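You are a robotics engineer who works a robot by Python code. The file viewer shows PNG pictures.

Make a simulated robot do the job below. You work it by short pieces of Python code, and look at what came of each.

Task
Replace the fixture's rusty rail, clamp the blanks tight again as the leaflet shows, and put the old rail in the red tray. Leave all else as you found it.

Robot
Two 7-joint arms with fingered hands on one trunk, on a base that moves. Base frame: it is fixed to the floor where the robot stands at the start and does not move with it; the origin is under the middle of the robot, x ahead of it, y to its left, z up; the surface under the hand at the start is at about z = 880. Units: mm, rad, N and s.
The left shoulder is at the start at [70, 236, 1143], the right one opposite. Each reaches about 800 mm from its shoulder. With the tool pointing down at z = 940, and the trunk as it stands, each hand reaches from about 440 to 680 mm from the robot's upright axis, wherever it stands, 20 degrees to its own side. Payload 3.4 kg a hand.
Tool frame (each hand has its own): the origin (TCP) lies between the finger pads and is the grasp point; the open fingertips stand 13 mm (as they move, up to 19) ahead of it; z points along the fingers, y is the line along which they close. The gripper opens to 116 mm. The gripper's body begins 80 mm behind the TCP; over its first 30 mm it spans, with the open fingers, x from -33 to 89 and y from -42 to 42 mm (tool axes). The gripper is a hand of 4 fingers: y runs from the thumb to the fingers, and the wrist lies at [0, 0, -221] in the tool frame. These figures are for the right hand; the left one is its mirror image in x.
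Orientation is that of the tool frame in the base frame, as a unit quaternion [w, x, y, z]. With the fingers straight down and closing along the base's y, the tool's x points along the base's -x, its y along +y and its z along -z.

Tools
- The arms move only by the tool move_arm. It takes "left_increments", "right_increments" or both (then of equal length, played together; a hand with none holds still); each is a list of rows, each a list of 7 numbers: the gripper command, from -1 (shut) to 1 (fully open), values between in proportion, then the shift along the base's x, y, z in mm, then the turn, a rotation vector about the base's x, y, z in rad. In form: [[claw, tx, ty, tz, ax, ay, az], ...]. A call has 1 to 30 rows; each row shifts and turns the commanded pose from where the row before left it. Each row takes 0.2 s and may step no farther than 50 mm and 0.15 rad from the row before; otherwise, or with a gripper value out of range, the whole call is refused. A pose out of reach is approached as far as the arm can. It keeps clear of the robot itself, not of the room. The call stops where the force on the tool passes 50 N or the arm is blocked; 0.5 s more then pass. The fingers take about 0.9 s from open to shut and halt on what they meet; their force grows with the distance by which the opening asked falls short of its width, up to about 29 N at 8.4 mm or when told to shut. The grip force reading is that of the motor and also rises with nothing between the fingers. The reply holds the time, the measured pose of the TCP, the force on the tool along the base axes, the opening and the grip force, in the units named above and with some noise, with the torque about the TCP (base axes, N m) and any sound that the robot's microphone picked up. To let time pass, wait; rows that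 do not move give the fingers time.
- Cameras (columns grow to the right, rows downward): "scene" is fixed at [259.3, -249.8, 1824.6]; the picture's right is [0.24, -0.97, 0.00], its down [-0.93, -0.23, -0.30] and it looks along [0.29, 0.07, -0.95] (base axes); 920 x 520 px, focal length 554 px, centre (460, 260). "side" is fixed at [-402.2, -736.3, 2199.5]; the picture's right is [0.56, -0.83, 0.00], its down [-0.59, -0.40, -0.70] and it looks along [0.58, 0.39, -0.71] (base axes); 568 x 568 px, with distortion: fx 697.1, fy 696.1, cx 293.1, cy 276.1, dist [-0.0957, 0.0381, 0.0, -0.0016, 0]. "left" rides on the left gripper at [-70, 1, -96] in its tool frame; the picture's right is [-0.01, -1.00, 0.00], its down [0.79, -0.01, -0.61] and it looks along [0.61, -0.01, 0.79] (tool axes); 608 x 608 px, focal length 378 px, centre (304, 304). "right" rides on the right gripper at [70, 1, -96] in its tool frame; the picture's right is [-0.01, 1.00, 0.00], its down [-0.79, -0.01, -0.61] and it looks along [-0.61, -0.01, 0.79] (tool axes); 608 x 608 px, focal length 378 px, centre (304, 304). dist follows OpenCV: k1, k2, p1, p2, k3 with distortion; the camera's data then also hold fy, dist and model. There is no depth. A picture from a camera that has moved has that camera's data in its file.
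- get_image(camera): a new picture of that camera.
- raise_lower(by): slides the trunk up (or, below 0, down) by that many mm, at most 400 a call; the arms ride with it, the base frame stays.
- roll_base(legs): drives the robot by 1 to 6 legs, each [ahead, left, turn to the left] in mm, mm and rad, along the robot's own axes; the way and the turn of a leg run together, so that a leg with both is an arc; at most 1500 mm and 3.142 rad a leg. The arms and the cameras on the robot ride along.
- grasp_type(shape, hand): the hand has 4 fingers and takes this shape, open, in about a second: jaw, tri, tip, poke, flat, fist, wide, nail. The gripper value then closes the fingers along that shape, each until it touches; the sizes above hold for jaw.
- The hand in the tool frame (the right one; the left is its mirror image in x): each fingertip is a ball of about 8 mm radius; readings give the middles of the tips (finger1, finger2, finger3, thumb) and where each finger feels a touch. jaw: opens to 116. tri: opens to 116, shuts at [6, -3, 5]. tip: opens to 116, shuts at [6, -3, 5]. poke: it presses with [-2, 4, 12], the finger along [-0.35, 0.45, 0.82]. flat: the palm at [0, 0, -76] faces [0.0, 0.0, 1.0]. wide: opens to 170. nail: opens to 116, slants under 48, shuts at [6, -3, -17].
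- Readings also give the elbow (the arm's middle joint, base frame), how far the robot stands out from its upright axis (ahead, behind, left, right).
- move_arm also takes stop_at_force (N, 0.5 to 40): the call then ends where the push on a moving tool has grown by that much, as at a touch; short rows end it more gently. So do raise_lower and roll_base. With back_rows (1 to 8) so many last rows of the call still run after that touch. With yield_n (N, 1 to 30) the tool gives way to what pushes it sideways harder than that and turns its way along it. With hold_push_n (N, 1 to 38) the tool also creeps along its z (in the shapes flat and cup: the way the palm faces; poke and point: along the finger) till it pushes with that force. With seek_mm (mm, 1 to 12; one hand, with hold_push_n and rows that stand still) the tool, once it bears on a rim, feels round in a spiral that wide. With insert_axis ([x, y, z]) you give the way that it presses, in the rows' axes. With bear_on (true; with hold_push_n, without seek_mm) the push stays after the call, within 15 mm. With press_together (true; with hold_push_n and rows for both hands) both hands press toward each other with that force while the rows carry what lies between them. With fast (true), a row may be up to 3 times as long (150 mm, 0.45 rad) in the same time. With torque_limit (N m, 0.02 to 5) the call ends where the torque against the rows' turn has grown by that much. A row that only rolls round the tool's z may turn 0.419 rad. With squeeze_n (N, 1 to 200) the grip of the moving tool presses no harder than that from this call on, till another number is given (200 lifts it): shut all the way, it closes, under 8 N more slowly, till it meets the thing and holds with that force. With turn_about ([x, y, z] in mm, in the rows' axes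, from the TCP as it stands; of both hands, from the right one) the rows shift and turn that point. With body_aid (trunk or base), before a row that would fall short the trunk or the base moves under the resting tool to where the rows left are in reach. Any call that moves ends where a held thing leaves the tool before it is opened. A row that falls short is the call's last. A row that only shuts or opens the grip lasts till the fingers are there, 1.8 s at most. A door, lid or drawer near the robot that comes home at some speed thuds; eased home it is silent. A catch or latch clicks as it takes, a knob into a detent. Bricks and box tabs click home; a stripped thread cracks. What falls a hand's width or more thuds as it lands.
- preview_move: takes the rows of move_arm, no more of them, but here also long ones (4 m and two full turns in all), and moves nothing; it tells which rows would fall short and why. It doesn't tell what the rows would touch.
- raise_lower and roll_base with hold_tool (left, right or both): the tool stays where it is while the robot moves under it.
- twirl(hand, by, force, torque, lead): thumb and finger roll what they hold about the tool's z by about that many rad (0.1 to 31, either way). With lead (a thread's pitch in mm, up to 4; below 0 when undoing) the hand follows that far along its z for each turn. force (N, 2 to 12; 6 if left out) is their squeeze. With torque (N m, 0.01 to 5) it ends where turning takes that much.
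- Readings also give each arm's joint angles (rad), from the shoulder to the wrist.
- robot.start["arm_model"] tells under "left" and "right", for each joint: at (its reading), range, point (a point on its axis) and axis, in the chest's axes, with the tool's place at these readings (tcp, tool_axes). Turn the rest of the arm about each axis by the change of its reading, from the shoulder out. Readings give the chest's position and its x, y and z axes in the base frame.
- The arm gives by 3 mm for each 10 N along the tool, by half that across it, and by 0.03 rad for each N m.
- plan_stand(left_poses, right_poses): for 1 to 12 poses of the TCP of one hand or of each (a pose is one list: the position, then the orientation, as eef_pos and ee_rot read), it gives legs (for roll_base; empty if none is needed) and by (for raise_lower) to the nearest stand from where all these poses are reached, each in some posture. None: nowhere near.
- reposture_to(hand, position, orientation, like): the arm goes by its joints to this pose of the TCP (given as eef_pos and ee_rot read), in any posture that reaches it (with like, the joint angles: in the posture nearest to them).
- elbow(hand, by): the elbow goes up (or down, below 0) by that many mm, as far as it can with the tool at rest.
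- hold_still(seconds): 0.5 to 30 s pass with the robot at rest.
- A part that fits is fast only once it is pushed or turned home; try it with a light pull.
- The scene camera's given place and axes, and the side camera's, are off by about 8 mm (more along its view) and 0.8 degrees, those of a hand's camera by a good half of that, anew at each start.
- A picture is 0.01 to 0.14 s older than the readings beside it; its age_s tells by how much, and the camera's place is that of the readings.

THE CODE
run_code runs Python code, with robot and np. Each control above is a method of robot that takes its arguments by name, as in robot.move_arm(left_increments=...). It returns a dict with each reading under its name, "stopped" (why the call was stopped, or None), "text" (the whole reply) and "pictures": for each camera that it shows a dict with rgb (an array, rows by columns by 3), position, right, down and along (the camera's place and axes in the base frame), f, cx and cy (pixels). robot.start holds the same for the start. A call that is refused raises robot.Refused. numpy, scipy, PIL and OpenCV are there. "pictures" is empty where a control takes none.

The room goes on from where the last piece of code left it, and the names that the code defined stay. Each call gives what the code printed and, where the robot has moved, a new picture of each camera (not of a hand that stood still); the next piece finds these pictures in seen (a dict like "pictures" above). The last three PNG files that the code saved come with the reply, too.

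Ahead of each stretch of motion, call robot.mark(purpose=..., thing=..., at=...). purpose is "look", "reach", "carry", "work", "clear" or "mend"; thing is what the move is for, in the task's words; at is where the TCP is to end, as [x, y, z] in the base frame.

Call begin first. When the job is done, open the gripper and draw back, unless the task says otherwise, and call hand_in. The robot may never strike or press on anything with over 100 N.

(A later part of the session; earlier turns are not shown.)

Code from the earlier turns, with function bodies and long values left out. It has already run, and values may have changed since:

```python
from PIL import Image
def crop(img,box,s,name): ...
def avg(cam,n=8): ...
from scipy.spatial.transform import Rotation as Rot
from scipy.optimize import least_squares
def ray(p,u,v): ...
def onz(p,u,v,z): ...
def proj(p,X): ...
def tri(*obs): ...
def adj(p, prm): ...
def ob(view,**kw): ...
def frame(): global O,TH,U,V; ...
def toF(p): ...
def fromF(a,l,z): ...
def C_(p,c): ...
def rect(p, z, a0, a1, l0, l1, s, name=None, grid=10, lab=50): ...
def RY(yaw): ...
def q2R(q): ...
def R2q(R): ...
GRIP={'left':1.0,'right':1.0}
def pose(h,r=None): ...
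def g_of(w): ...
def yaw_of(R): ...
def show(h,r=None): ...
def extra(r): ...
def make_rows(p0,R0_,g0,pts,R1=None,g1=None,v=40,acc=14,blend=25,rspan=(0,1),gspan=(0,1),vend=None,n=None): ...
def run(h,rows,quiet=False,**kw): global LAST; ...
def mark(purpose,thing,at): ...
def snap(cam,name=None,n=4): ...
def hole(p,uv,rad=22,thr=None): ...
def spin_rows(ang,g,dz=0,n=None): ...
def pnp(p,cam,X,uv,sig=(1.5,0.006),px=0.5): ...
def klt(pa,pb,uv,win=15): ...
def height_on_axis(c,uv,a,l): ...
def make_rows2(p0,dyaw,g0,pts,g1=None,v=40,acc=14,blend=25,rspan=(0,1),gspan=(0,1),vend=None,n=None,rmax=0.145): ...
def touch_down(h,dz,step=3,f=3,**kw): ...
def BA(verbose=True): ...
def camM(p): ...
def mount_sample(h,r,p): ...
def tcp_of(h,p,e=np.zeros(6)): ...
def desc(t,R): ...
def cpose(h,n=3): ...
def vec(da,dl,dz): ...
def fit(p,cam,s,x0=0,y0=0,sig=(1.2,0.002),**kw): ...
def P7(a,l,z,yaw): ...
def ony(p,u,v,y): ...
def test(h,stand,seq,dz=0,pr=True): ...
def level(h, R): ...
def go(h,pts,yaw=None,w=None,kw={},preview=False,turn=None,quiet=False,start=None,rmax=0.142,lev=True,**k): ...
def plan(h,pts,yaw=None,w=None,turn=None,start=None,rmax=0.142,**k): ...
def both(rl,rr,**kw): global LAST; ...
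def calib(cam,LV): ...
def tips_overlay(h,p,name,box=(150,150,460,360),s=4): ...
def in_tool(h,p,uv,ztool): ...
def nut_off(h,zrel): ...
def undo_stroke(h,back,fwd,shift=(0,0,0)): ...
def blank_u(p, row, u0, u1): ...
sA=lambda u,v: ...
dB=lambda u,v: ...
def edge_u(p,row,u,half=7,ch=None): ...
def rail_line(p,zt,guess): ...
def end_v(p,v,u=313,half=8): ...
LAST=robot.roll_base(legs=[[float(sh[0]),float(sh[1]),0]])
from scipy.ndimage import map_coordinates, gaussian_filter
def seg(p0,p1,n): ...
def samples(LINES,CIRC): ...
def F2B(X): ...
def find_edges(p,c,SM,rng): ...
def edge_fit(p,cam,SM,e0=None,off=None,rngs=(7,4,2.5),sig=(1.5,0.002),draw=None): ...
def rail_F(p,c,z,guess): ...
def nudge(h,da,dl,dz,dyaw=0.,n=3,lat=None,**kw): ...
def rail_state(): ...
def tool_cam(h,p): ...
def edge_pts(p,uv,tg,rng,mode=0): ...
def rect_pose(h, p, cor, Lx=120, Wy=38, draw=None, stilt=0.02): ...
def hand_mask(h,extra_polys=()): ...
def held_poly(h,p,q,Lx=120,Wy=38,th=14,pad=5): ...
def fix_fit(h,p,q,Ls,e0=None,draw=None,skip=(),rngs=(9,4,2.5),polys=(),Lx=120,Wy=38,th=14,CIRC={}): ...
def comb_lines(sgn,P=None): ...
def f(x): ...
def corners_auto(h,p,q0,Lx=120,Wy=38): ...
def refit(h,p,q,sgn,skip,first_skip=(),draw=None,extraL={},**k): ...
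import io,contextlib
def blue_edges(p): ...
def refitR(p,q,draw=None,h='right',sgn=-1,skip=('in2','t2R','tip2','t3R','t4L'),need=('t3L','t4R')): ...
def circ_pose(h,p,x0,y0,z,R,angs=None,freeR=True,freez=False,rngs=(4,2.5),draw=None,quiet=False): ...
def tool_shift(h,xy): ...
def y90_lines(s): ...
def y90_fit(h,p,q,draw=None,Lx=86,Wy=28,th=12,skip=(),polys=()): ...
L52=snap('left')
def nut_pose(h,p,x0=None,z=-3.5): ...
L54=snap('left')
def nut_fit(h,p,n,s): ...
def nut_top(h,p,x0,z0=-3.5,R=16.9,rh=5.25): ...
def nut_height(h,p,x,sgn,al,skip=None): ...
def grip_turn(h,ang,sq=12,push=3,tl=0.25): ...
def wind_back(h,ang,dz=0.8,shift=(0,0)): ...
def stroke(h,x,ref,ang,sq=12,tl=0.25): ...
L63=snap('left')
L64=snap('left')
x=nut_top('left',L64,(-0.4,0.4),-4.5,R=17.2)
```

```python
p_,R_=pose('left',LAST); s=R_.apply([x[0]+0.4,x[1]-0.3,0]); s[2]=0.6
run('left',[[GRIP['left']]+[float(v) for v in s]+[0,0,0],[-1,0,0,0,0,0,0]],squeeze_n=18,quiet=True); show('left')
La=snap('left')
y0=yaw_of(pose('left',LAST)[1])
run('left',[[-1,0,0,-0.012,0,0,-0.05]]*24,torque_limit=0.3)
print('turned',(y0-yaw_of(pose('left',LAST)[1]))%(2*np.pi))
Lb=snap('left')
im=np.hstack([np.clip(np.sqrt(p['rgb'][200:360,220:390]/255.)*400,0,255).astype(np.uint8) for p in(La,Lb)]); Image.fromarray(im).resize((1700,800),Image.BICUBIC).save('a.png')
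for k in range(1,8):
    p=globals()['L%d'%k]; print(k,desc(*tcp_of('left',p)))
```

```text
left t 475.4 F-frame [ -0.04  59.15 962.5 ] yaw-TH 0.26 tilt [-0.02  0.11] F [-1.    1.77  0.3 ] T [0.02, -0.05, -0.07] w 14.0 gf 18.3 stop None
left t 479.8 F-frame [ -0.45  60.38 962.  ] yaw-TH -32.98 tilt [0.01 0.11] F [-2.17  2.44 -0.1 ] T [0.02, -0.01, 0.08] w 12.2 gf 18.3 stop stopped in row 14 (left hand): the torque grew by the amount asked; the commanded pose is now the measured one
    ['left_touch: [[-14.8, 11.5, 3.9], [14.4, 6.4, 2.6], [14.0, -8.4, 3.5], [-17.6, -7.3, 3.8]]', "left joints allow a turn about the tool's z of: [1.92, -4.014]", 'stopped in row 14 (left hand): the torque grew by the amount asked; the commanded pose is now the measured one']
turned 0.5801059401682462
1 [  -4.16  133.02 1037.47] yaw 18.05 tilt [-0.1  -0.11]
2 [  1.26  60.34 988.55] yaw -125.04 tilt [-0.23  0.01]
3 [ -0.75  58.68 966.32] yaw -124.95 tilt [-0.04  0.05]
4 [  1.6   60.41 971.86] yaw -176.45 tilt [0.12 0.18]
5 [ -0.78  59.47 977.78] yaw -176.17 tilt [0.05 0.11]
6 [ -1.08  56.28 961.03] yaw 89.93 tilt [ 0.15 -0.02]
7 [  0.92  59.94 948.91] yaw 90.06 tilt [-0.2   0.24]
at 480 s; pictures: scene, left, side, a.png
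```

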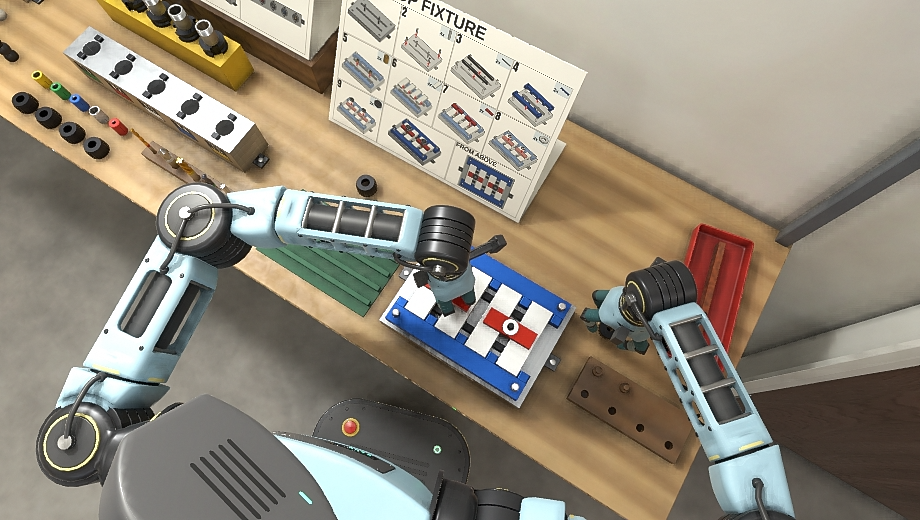

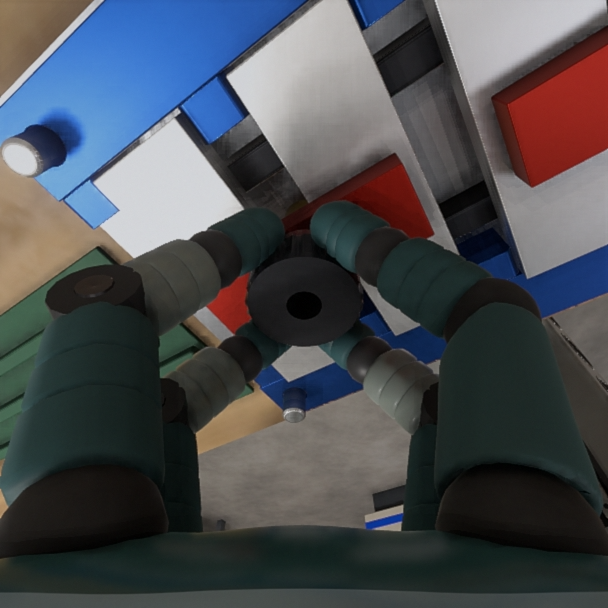

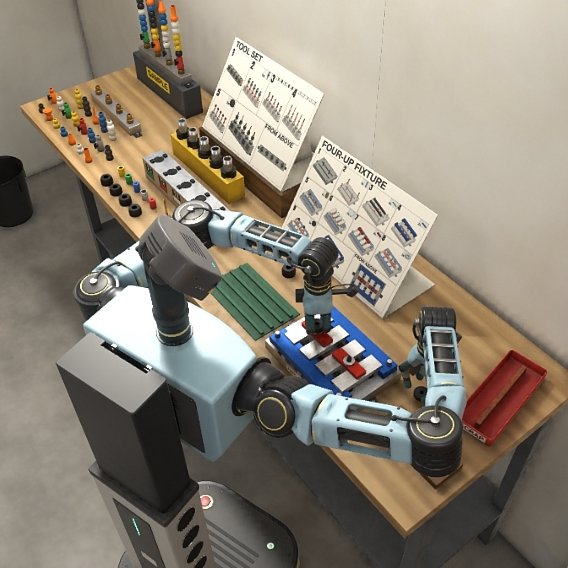

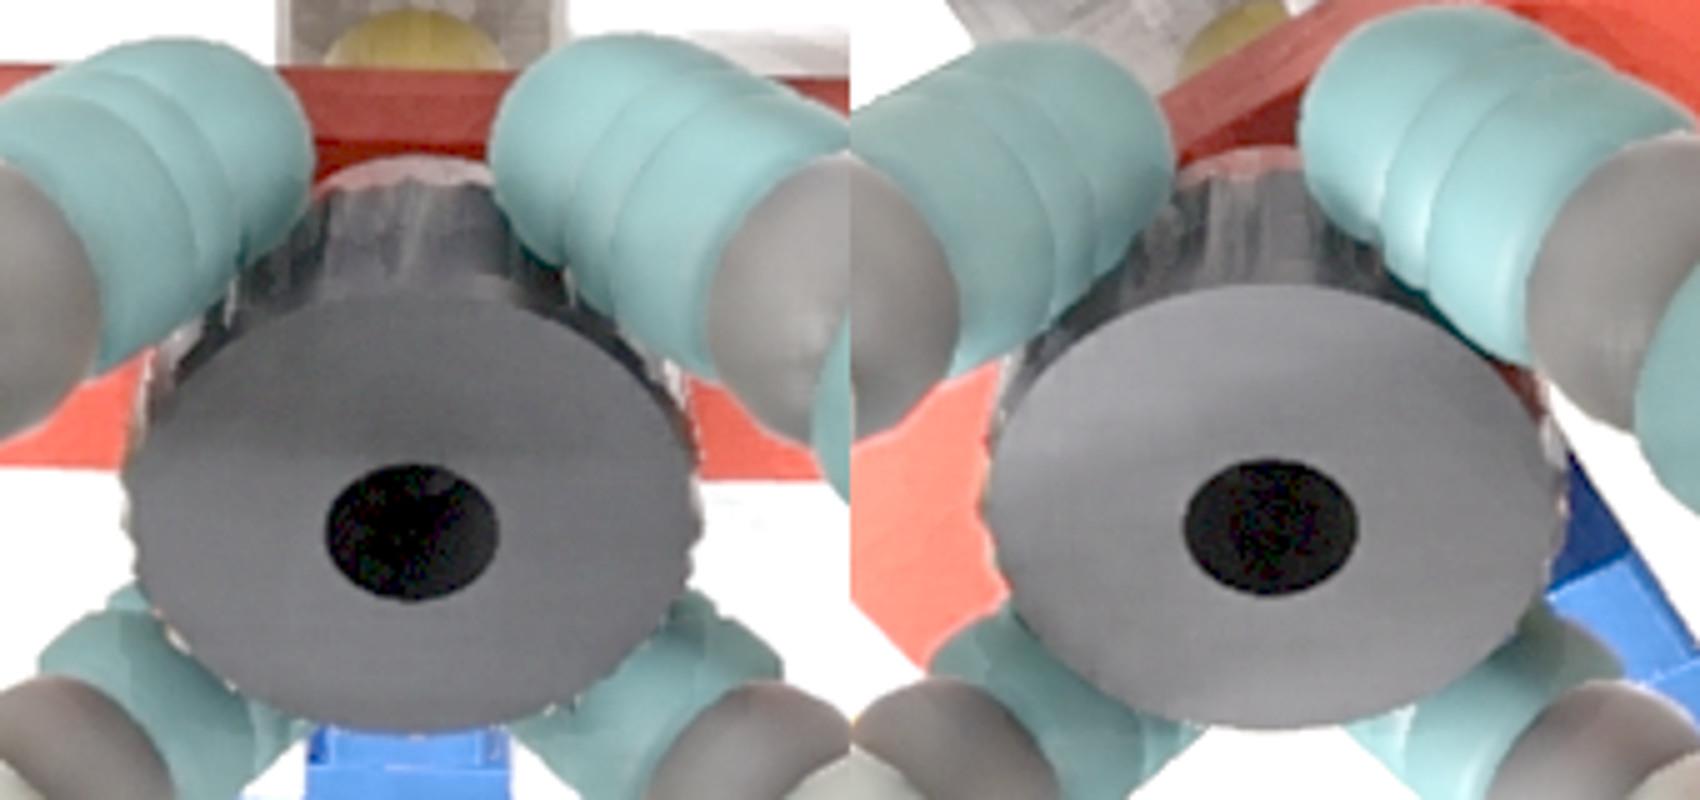

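```python
def unwrap(h,p,x,name=None):
    c=tool_cam(h,p); a0=np.pi if h=='left' else 0.
    th=a0+np.radians(np.linspace(-180,180,1441)); 
    out=[]
    for dz,R in [(z_,17.3) for z_ in np.linspace(0,16,60)]+[(0,r_) for r_ in np.linspace(19,15.5,40)]:
        uv=proj(c,np.stack([x[0]+R*np.cos(th),x[1]+R*np.sin(th),x[2]+dz+0*th],1))-.5
        out.append(map_coordinates(p['rgb'].astype(float).mean(2),[uv[:,1],uv[:,0]],order=3))
    return np.clip(np.sqrt(np.clip(np.array(out),0,255)/255.)*430,0,255).astype(np.uint8)
ims=[]
for p in (L64,La,Lb):
    xx=nut_top('left',p,(0,0.4),-5.5,R=17.2); ims.append(unwrap('left',p,xx)); ims.append(np.zeros((6,1441),np.uint8))
Image.fromarray(np.vstack(ims)).resize((1441,640)).save('a.png')
```

```text
nut top [ 0.13  0.59 -5.7 ] 86
nut top [-1.46  0.69 -6.75] 87
nut top [-1.35  0.1  -6.17] 81
at 480 s; pictures: a.png
```

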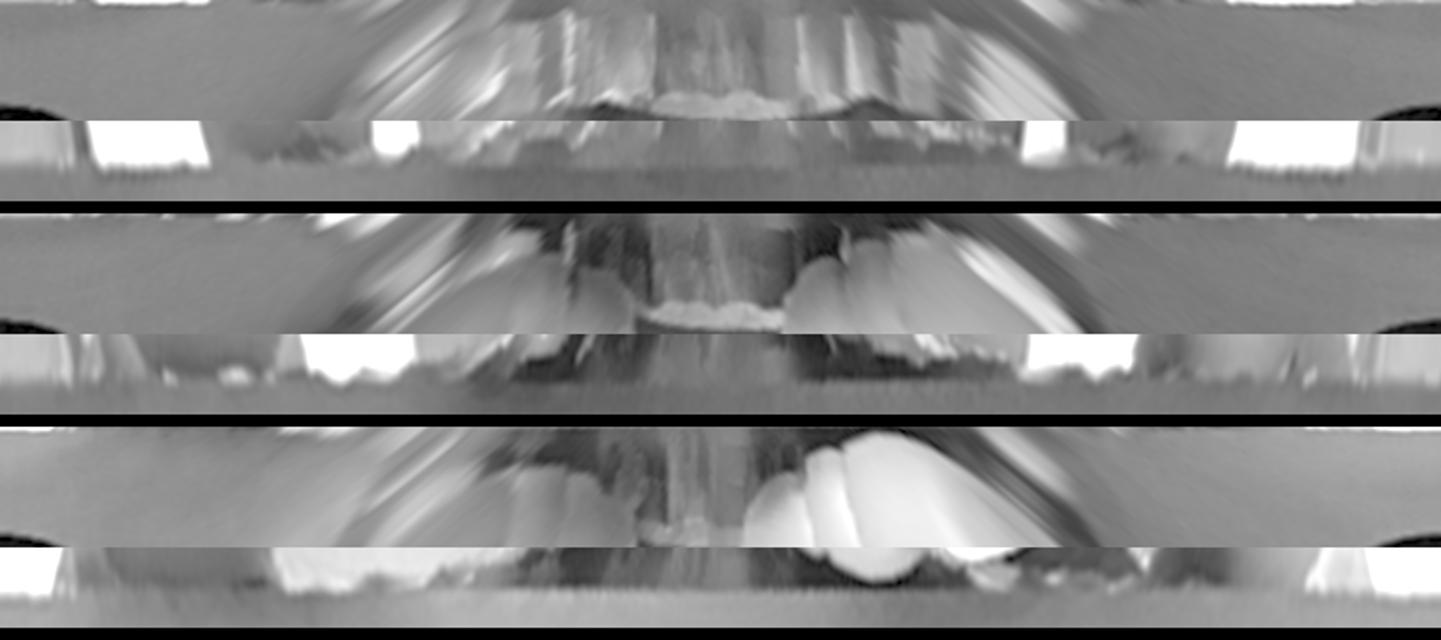

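```python
y0=yaw_of(pose('left',LAST)[1])
run('left',[[-1,0,0,-0.005,0,0,-0.035]]*12,torque_limit=0.25,squeeze_n=22)
print('turned',(y0-yaw_of(pose('left',LAST)[1]))%(2*np.pi)); print(LAST['left_fingertips'])
Lc=snap('left'); ims=[]
for p in (Lb,Lc):
    xx=nut_top('left',p,(-1,0.4),-6,R=17.2); ims.append(unwrap('left',p,xx)); ims.append(np.zeros((6,1441),np.uint8))
Image.fromarray(np.vstack(ims)).resize((1441,430)).save('a.png')
im=np.hstack([np.clip(np.sqrt(p['rgb'][200:360,220:390]/255.)*400,0,255).astype(np.uint8) for p in(Lb,Lc)]); Image.fromarray(im).resize((1700,800),Image.BICUBIC).save('b.png')
```

```text
left t 481.1 F-frame [ -0.51  60.57 961.7 ] yaw-TH -36.67 tilt [0.02 0.11] F [-1.26  1.27  0.8 ] T [-0.02, -0.03, 0.18] w 12.2 gf 22.0 stop stopped in row 4 (left hand): the torque grew by the amount asked; the commanded pose is now the measured one
    ['left_touch: [[-15.1, 10.5, 4.1], [14.7, 6.5, 2.1], [15.4, -7.7, 3.0], [-16.1, -8.4, 3.2]]', "left joints allow a turn about the tool's z of: [1.92, -4.014]", 'stopped in row 4 (left hand): the torque grew by the amount asked; the commanded pose is now the measured one']
turned 0.06438154678797015
[[-19.2, 13.2, 4.6], [19.5, 7.5, 1.5], [19.2, -11.1, 2.9], [-20.5, -8.9, 2.3]]
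nut top [-1.33  0.1  -6.14] 80
nut top [-1.62 -0.   -6.66] 80
at 481 s; pictures: scene, left, side, a.png, b.png
```

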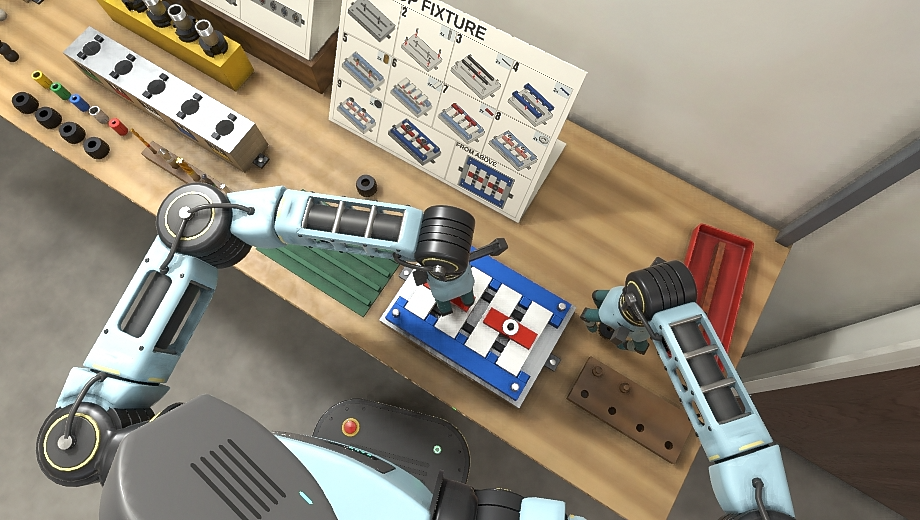

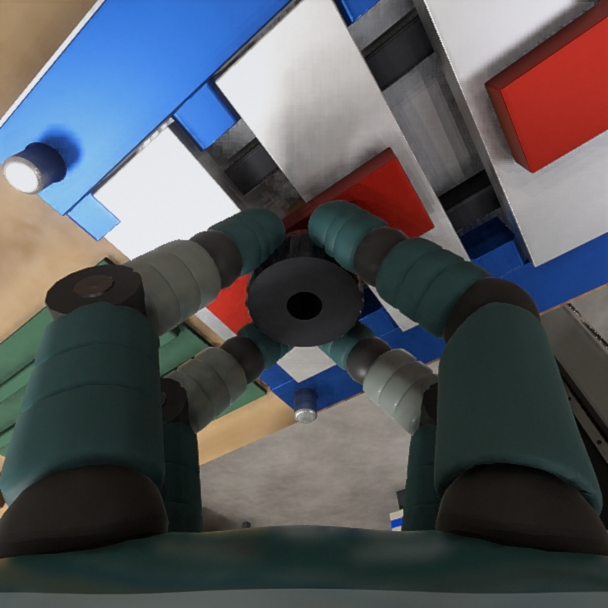

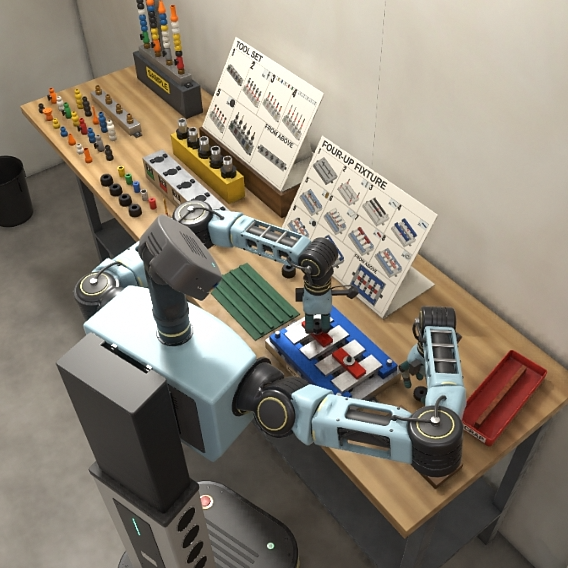

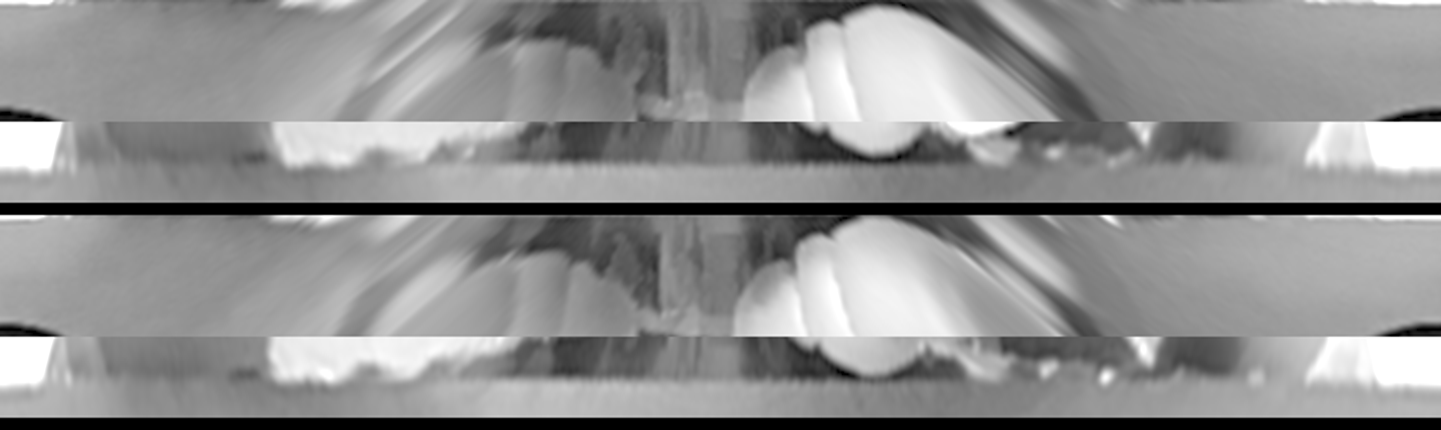

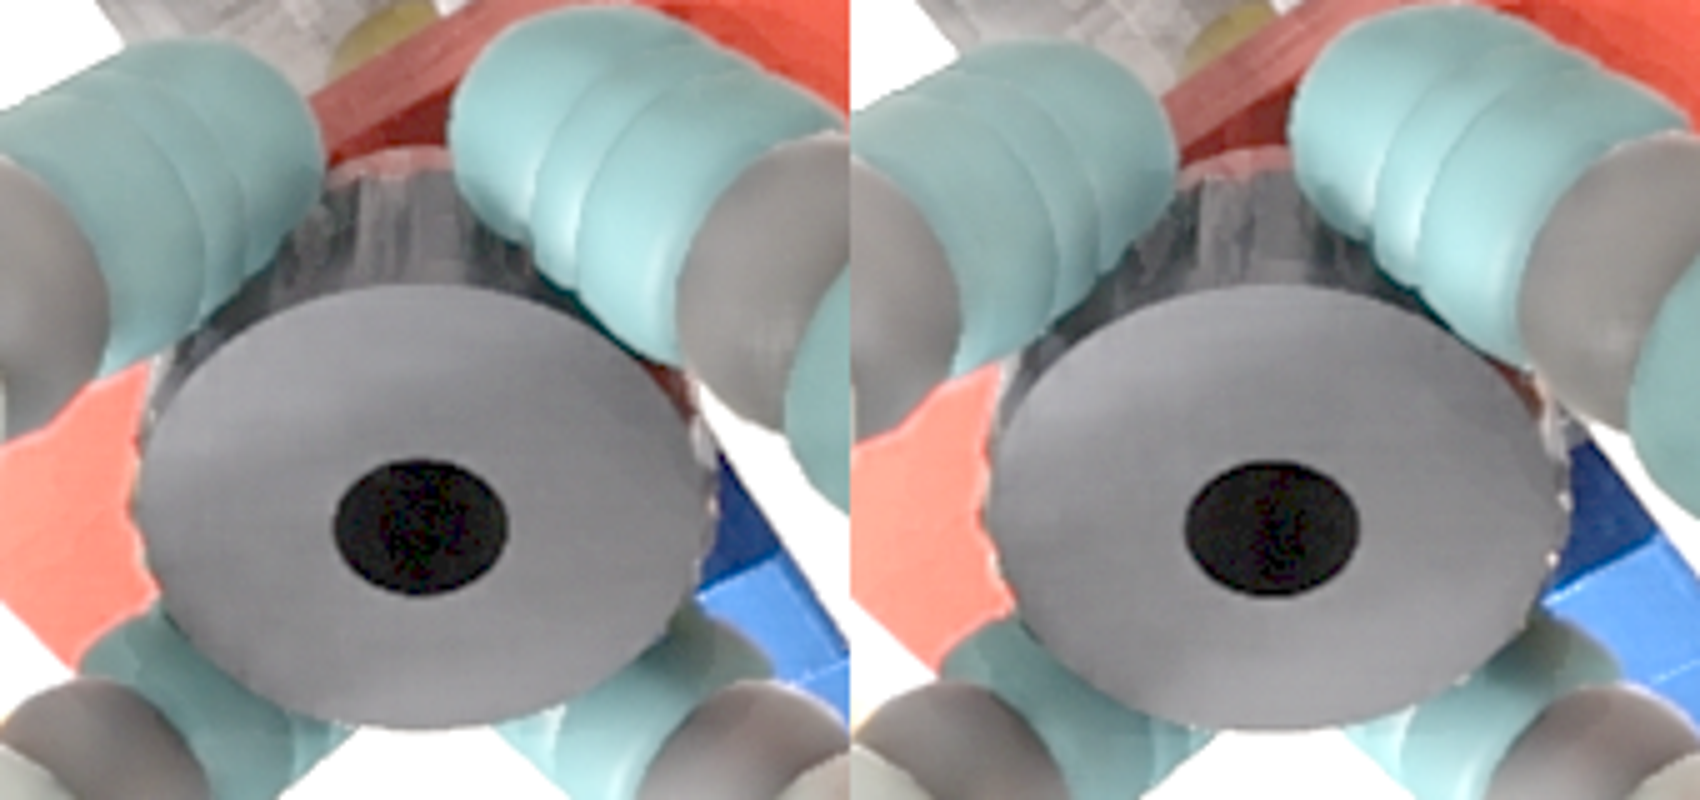

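```python
mark('clear','nut',(-50,290,1030))
run('left',[[g_of(40),0,0,0.3,0,0,0]],quiet=True,squeeze_n=200); print(LAST.get('left_touch'))
t0,R0_=cpose('left'); f0=toF(t0)
go('left',[(f0[0],f0[1],1020),(-50,290,1030)],w=70,blend=30,gspan=(0.15,0.8),vend=10,start=(t0,R0_))
S=snap('scene'); crop(S['rgb'],(370,210,600,420),5,'a.png')
```

```text
None
left t 486.0 F-frame [ -48.98  289.91 1029.6 ] yaw-TH -36.98 tilt [ 0.32 -0.17] F [ 0.98 -1.05  0.3 ] T [-0.04, -0.01, -0.02] w 69.0 gf 0.0 stop None
    ["left joints allow a turn about the tool's z of: [1.571, -4.363]"]
   by camera: [ -49.49  290.68 1029.7 ] yaw -37.06 tilt [ 0.2  -0.29]
at 486 s; pictures: scene, left, side, a.png
```

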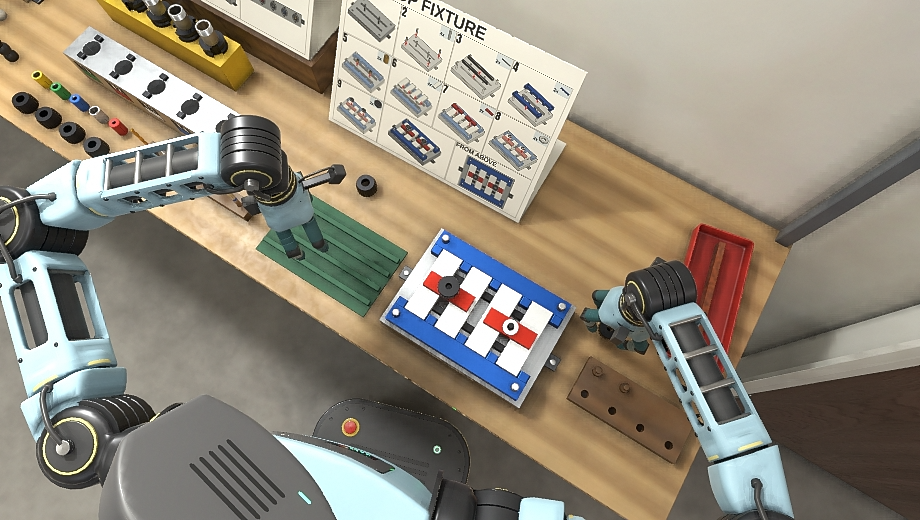

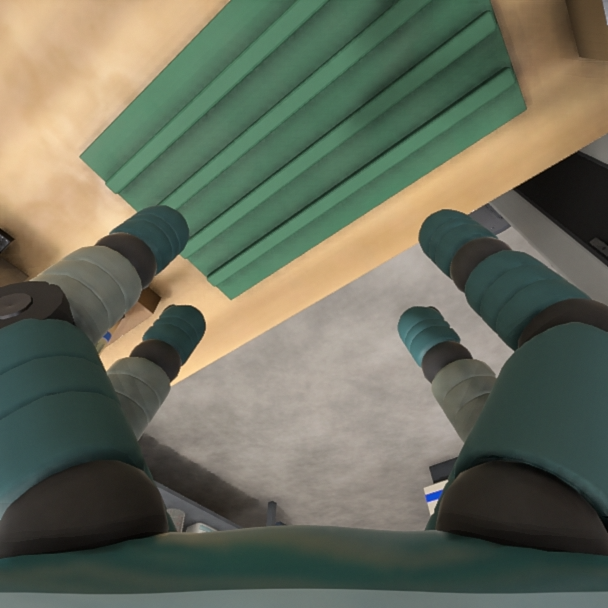

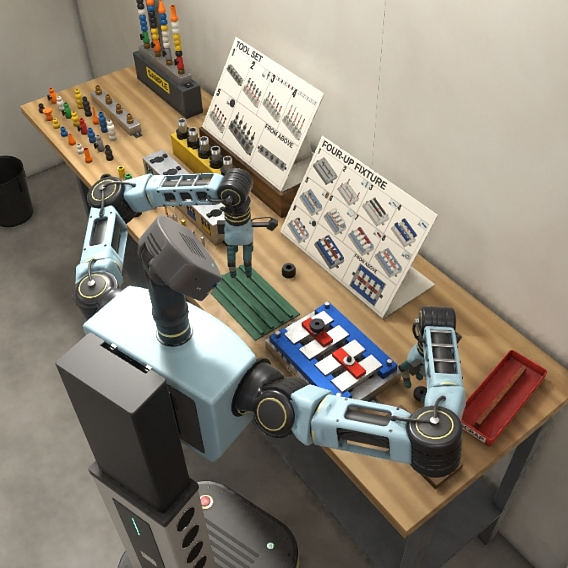

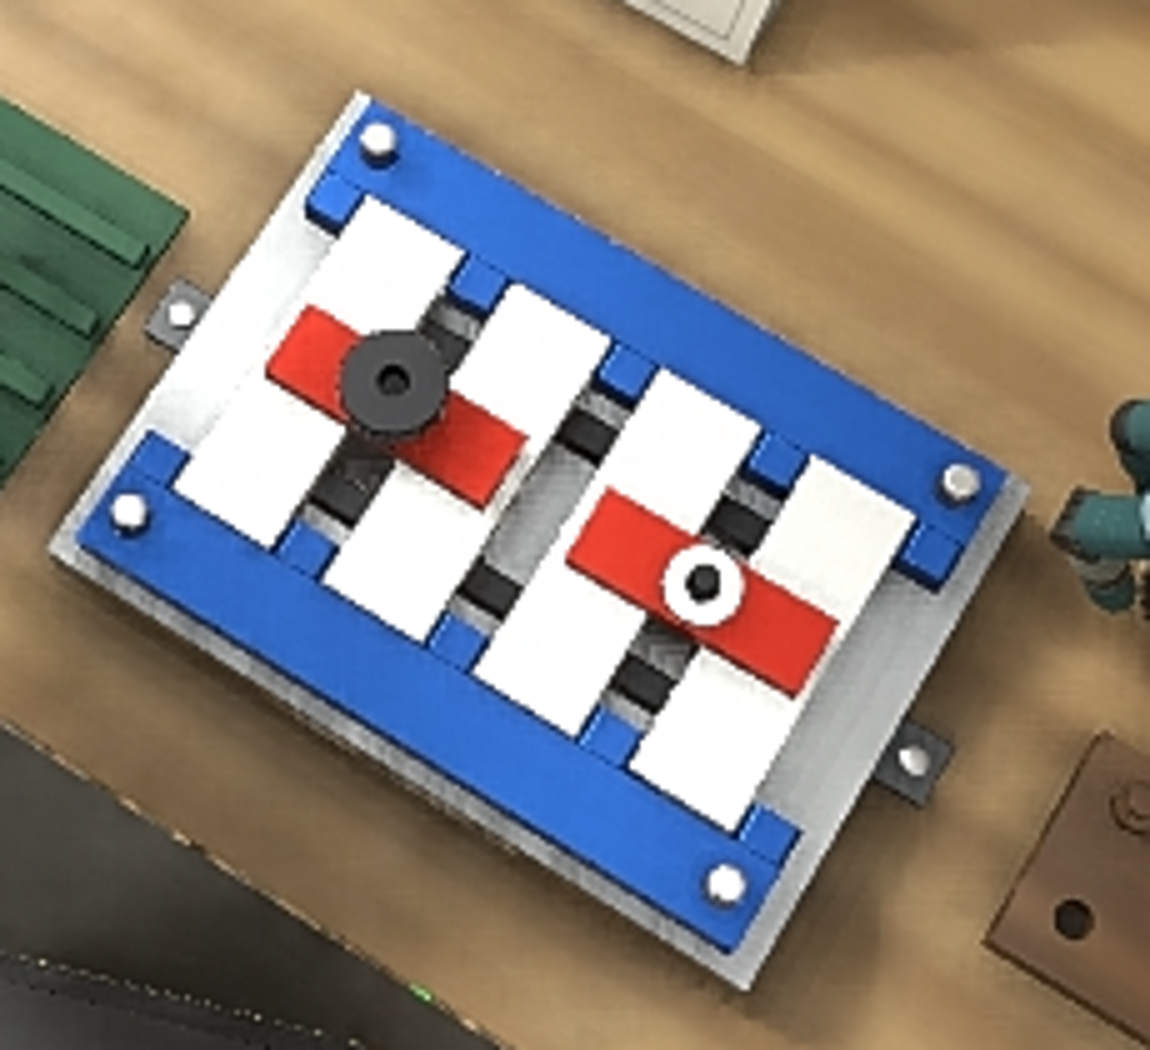

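```python
mark('reach','nut',(96.8,-200,894.3))
R49=snap('right'); x=nut_top('right',R49,(1.8,0.5),22.2,R=17.2)
p_,R_=pose('right',LAST); d=R_.apply([x[0]-0.4,x[1]+0.4,x[2]+3.3]); print(d@V,d@U,d[2],toF(p_))
nudge('right',d@V,d@U,d[2],n=5,lat=3,stop_at_force=4)
R50=snap('right'); x=nut_top('right',R50,(0.4,-0.4),-3.3,R=17.2); crop(R50['rgb'],(190,180,440,430),4,'a.png')
```

```text
nut top [ 1.38  0.82 23.08] 89
0.8598953311258611 -1.1346796094659508 -26.38353524408633 [  97.93 -198.75  921.  ]
right t 487.5 F-frame [  98.52 -201.51  893.8 ] yaw-TH 179.90 tilt [-0.13  0.1 ] F [0.03 0.22 1.5 ] T [-0.08, -0.01, 0.02] w 36.0 gf 0.1 stop None
    ['right_touch: [[19.5, 27.4, 13.7], -, -, -]', "right joints allow a turn about the tool's z of: [4.014, -2.269]"]
nut top [-0.13 -0.58 -2.97] 83
at 487 s; pictures: scene, right, side, a.png
```

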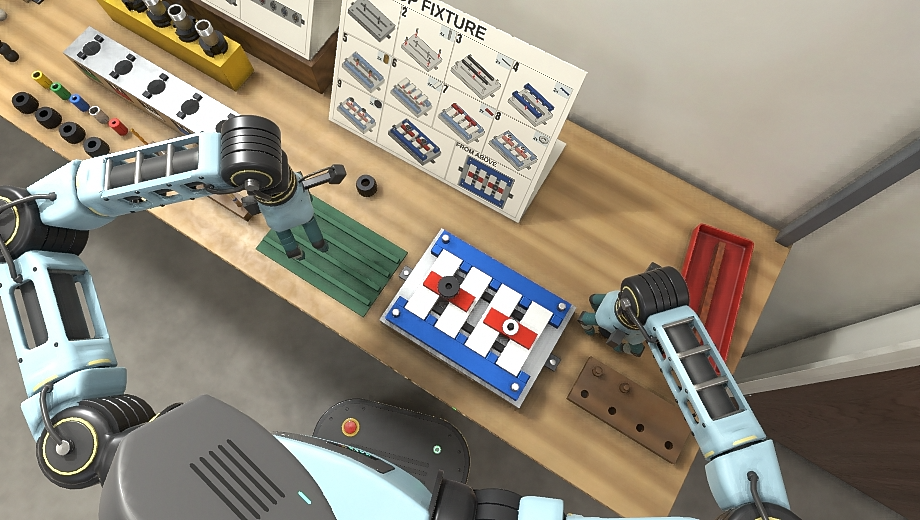

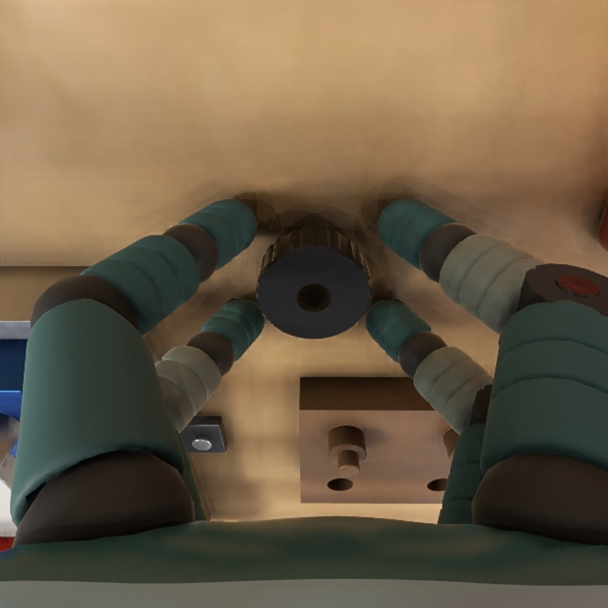

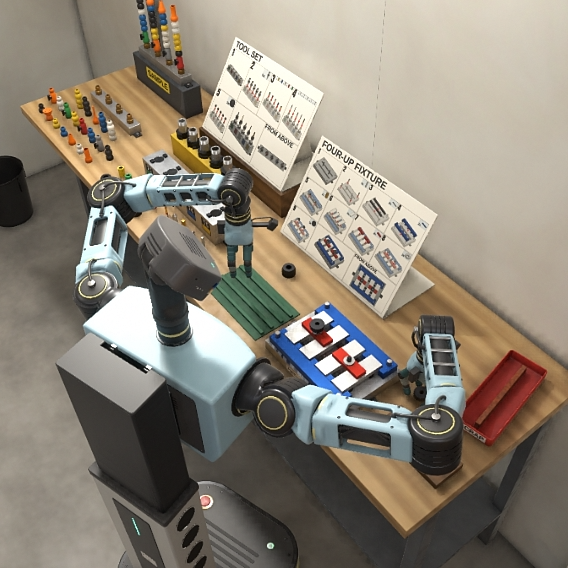

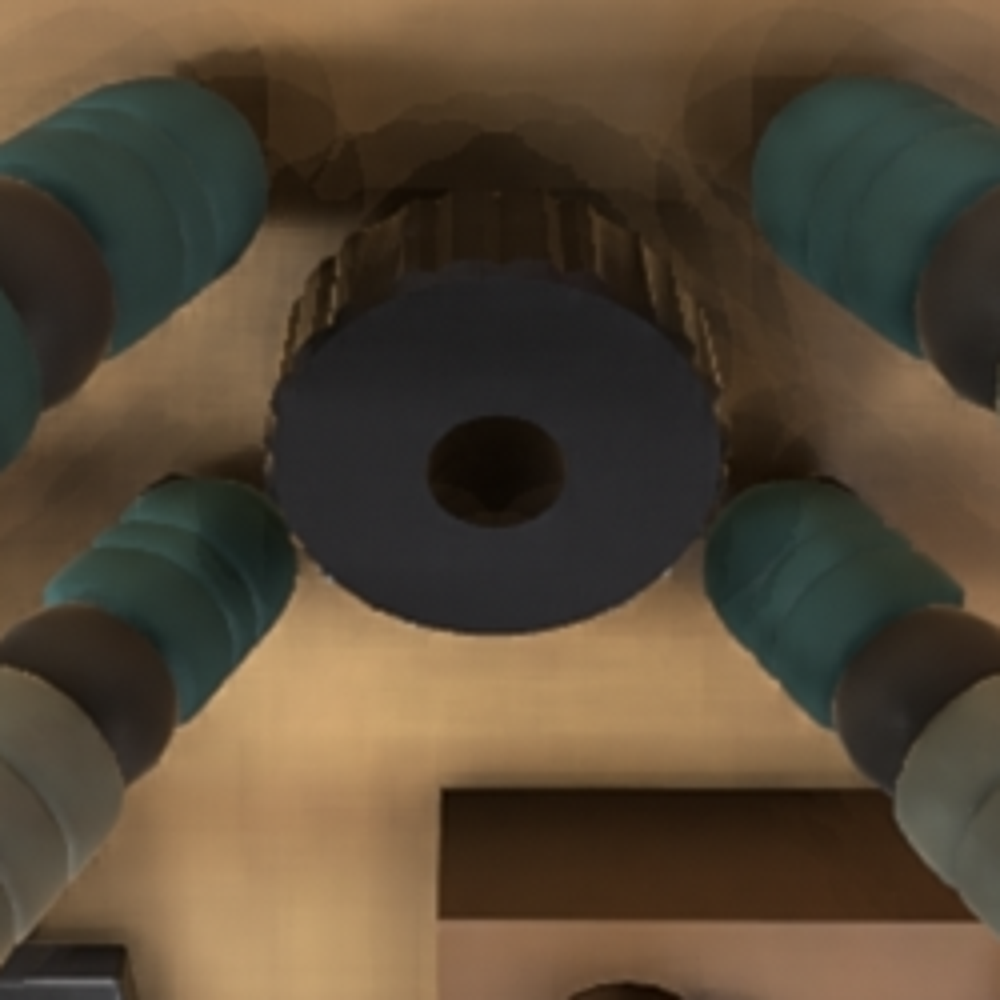

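```python
run('right',[[g_of(33),0,0,0.9,0,0,0],[-1,0,0,0,0,0,0]],squeeze_n=12)
R51=snap('right'); x=nut_top('right',R51,x,x[2],R=17.2)
ok=sum(t is not None for t in LAST['right_touch'])==4
print(ok)
if ok:
    mark('carry','nut',(-0.15,-58,972))
    t0,R0_=cpose('right'); f0=toF(t0); Rt=Rot.from_rotvec([0,0,np.pi/2])*R0_; d=Rt.apply([x[0],x[1],0])
    ta,tl=-0.15-d@V,-58-d@U
    go('right',[(f0[0],f0[1],1000),(ta,tl,1000),(ta,tl,984.5)],yaw=1.5*np.pi,turn=np.pi/2,blend=[40,12],v=36,acc=10,vend=6,rspan=(0.08,0.93),start=(t0,R0_))
    R52=snap('right'); crop(R52['rgb'],(0,0,608,520),2.5,'b.png'); x=nut_top('right',R52,x,x[2],R=17.2); r=nut_fit('right',R52,[x[0],x[1],0,x[2]],1)
```

```text
right t 489.3 F-frame [  98.21 -200.24  894.7 ] yaw-TH 179.90 tilt [-0.26  0.19] F [-0.82 -0.06  0.  ] T [0.02, -0.05, 0.01] w 22.7 gf 12.3 stop None
    ['right_touch: [[14.3, 10.2, 3.4], [-13.9, 9.0, 2.6], [-13.1, -10.2, 1.4], [14.8, -11.8, 2.2]]', "right joints allow a turn about the tool's z of: [4.014, -2.269]"]
nut top [ 0.93 -0.35 -3.98] 79
True
right t 493.8 F-frame [ -0.29 -57.57 985.3 ] yaw-TH -90.35 tilt [-0.34 -0.46] F [-0.19 -0.38 -1.2 ] T [-0.02, -0.01, 0.0] w 19.9 gf 12.0 stop None
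    ['right_touch: [[14.4, 9.9, 2.3], [-13.4, 8.5, 2.6], [-14.2, -10.5, 3.6], [14.9, -10.5, 3.5]]', "right joints allow a turn about the tool's z of: [5.061, -1.222]"]
   by camera: [  0.76 -59.17 985.18] yaw -90.17 tilt [-0.26 -0.55]
nut top [ 2.41 -0.76 -5.24] 89
Traceback (most recent call last):
  File "code87", line 26, in fix_fit
    e,c,res,ed=edge_fit(p,h,S2,e0=e,rngs=rg,sig=(2.5,0.003),draw=draw)
               ~~~~~~~~^^^^^^^^^^^^^^^^^^^^^^^^^^^^^^^^^^^^^^^^^^^^^^^
  File "code73", line 37, in edge_fit
    E=find_edges(p,adj(p,CAL[cam]+e),SM,rng); ix=[q[0] for q in E]; m=np.array([q[1] for q in E]); n=np.array([q[2] for q in E]); XB=F2B(X[ix])
  File "code73", line 21, in find_edges
    uv=proj(c,F2B(X)); tg=proj(c,F2B(X+D))-uv; tg/=np.linalg.norm(tg,axis=1,keepdims=True); nr=np.stack([-tg[:,1],tg[:,0]],1)
              ~~~^^^
  File "code73", line 18, in F2B
    def F2B(X): X=np.atleast_2d(X); return O+X[:,:1]*V+X[:,1:2]*U+X[:,2:3]*np.array([0,0,1.])
                                             ~~~~~~~^~
ValueError: operands could not be broadcast together with shapes (1,0) (3,)
at 494 s; pictures: scene, right, side, b.png
```

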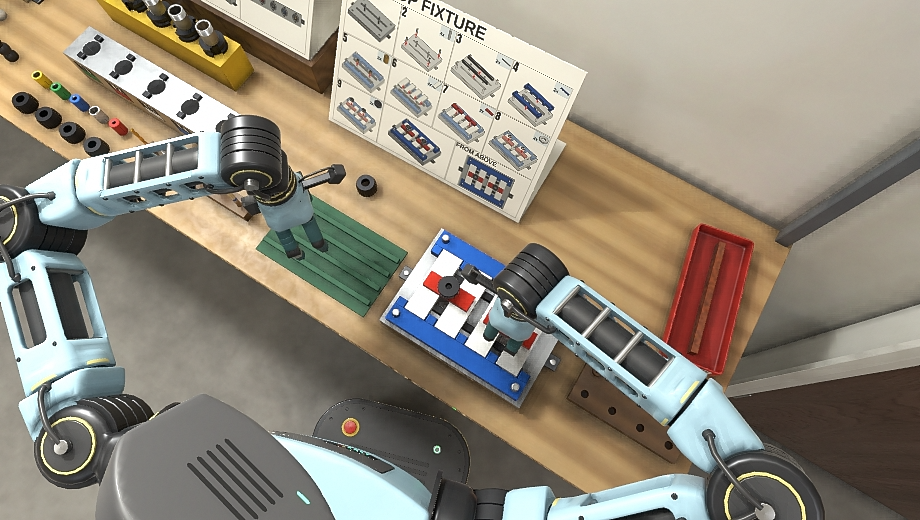

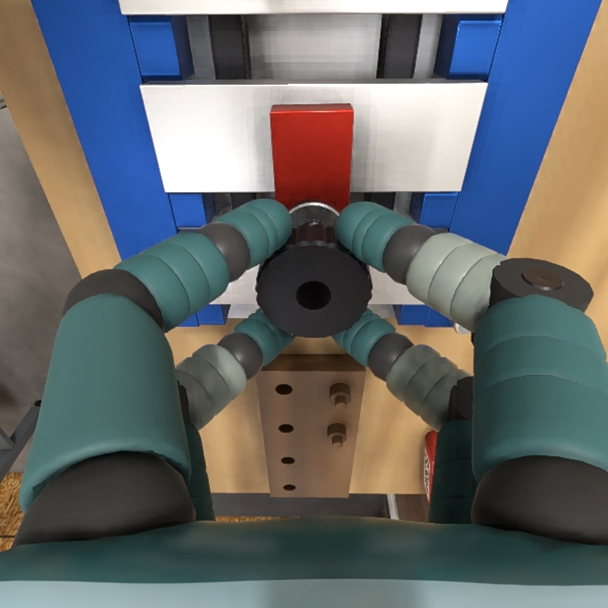

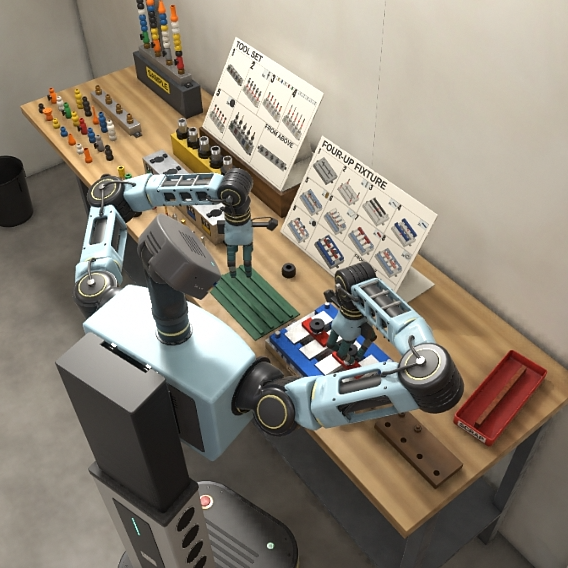

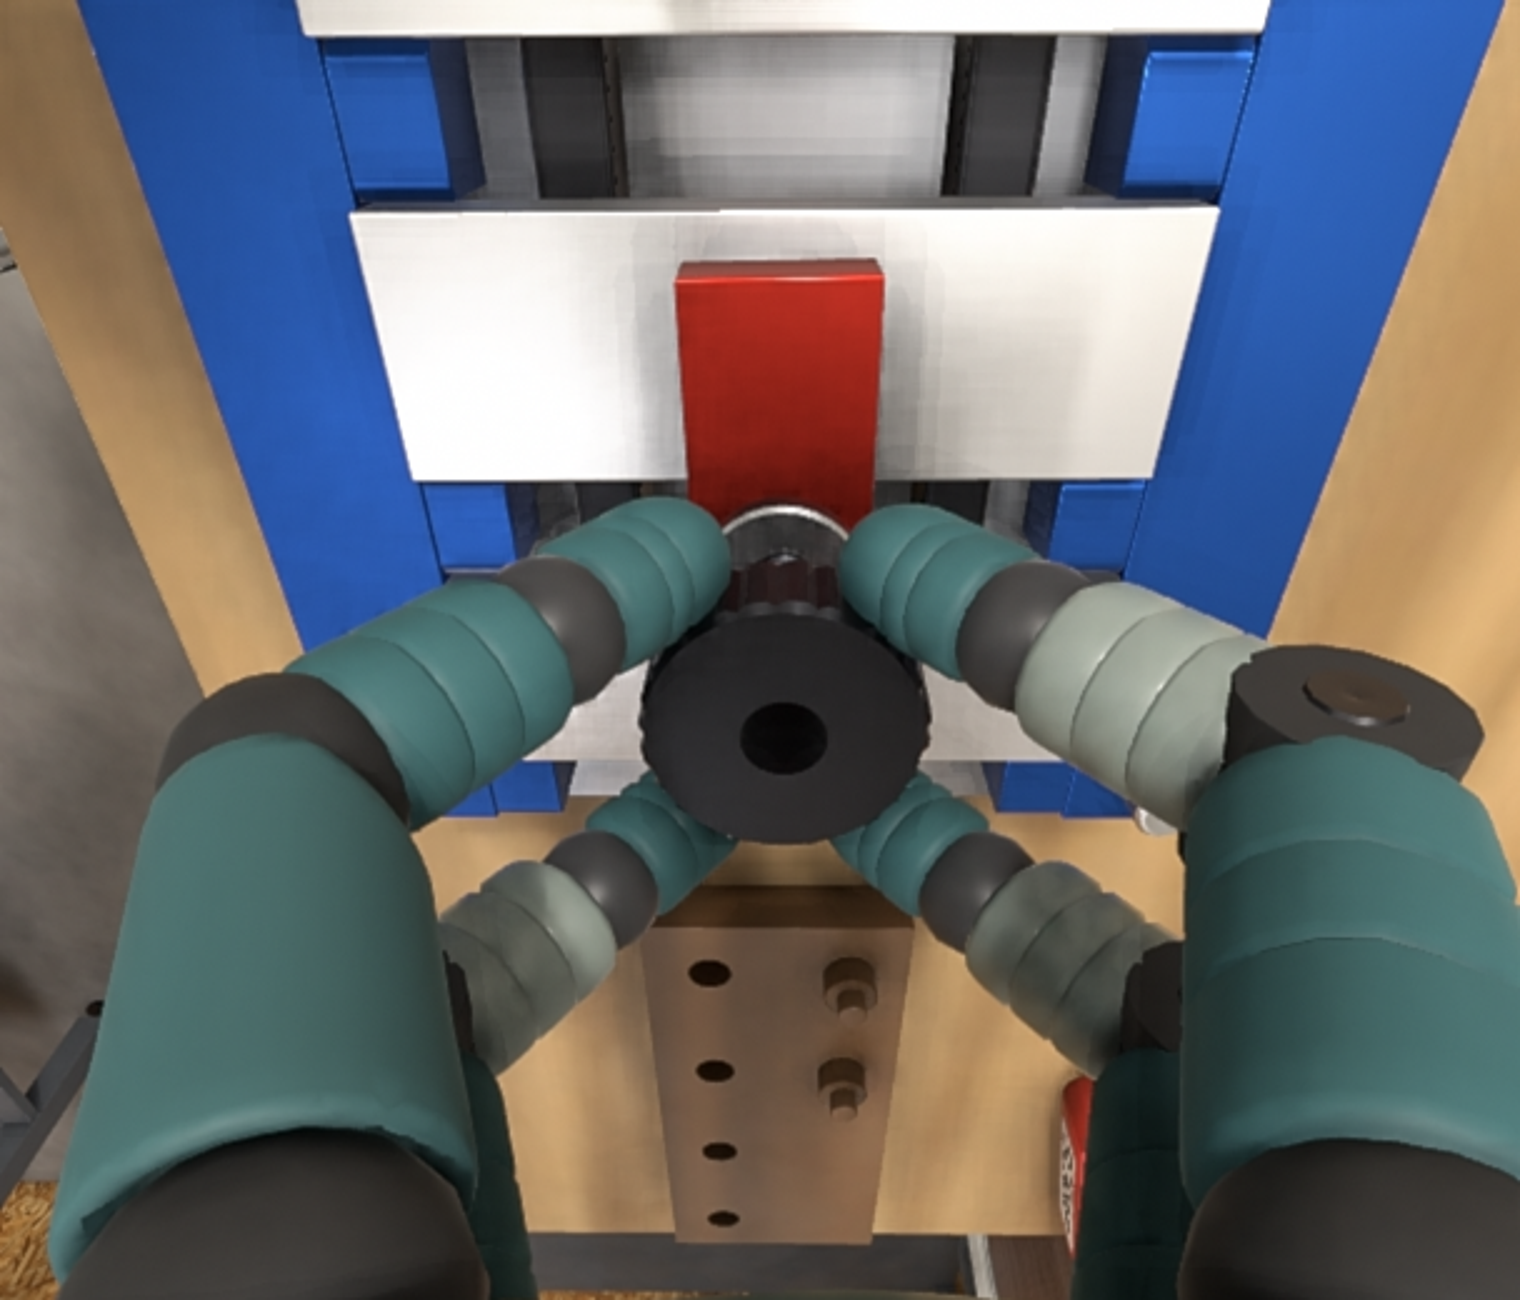

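```python
im=np.hstack([np.clip(np.sqrt(p['rgb'][210:350,245:385]/255.)*420,0,255).astype(np.uint8) for p in(R50,R51,R52)]); Image.fromarray(im).resize((1680,560),Image.BICUBIC).save('b.png')
def nut6(h,p,x0,R=16.75,rh=5.25,draw=None):
    c=tool_cam(h,p); ang=np.r_[np.linspace(0,2*np.pi,30,endpoint=False),np.linspace(0,2*np.pi,90,endpoint=False)]; rad=np.r_[[rh]*30,[R]*90]
    a0=0 if h=='left' else np.pi; d=np.abs((ang-a0+np.pi)%(2*np.pi)-np.pi); keep=(np.arange(120)<30)|(d<0.75)|(d>1.9); ang=ang[keep]; rad=rad[keep]
    P=lambda x,t,r: Rot.from_rotvec([x[3],x[4],0]).apply(np.stack([r*np.cos(t),r*np.sin(t),0*t],1))+x[:3]; x=np.r_[x0[:3],0,0]
    for rng in(3,2.2,2):
        uv=proj(c,P(x,ang,rad)); pp=dict(p); pp['rgb']=np.clip(p['rgb'].astype(float)*3,0,255); E=edge_pts(pp,uv,proj(c,P(x,ang+.01,rad))-uv,rng); ix=[e[0] for e in E]; m=np.array([e[1] for e in E]); n=np.array([e[2] for e in E])
        def f(x):
            r=((proj(c,P(x,ang[ix],rad[ix]))-m)*n).sum(1)/.5; return np.r_[np.sign(r)*np.sqrt(np.log1p(r*r)+1e-14),x[3:]/.08]
        x=least_squares(f,x,x_scale=[1,1,1,.02,.02]).x
    print('nut',x[:3],'tilt deg',np.degrees(x[3:]),len(ix)); return x
for p,x0 in((R50,(-.13,-.58,-3)),(R51,(.9,-.35,-4)),(R52,(2.4,-.76,-5.2))): n6=nut6('right',p,x0)
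for p,x0 in((L52,(.86,.5,-3)),(L54,(0,1.5,-4.4))): nut6('left',p,x0)
def v270(p,xn):
    Z=927.4; Ls={'oF':seg((89.8,14,Z),(89.8,-55,Z),30),'oN':seg((-90.3,14,Z),(-90.3,-55,Z),30),'xF':seg((68,-125.3,Z),(49,-125.3,Z),10),'xN':seg((-75,-125.3,Z),(-49.5,-125.3,Z),10),
        'aF':seg((58,-9.05,Z),(49,-9.05,Z),6),'aN':seg((-58.5,-9.05,Z),(-49.5,-9.05,Z),6)}
    Ls.pop('aF');Ls.pop('aN')
    pb=blue_edges(p); pb['rgb']=pb['rgb'].astype(np.uint8); qn=np.r_[xn[:3],0,0,0]
    with contextlib.redirect_stdout(io.StringIO()): r=fix_fit('right',pb,qn,Ls,rngs=(14,8,5),Lx=36,Wy=36,th=21)
    return r
print(proj(C_(R52,'right'),F2B(np.array([[60,-125.3,927.4],[-60,-125.3,927.4],[13.9,-15.25,944],[-14.1,-15.25,944],[59.4,-10.36,932.2],[-60.6,-10.36,932.2],[59.4,-48.36,932.2],[-60.6,-48.36,932.2]])))*2.5)
```

```text
nut [ 1.85 -0.64 -5.73] tilt deg [-0.3   1.21] 75
nut [ 2.77 -0.31 -6.49] tilt deg [0.25 0.61] 73
nut [ 3.05 -0.86 -6.15] tilt deg [-1.57 -0.57] 79
nut [-0.87  0.53 -5.28] tilt deg [-0.01 -0.37] 81
nut [-1.02  1.52 -5.94] tilt deg [ 0.03 -0.65] 77
[[1053.49  819.47]
 [ 501.34  819.9 ]
 [ 887.38  276.56]
 [ 675.12  277.71]
 [1211.27  217.77]
 [ 345.53  222.89]
 [1144.2   484.28]
 [ 409.41  486.95]]
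at 494 s; pictures: b.png
```

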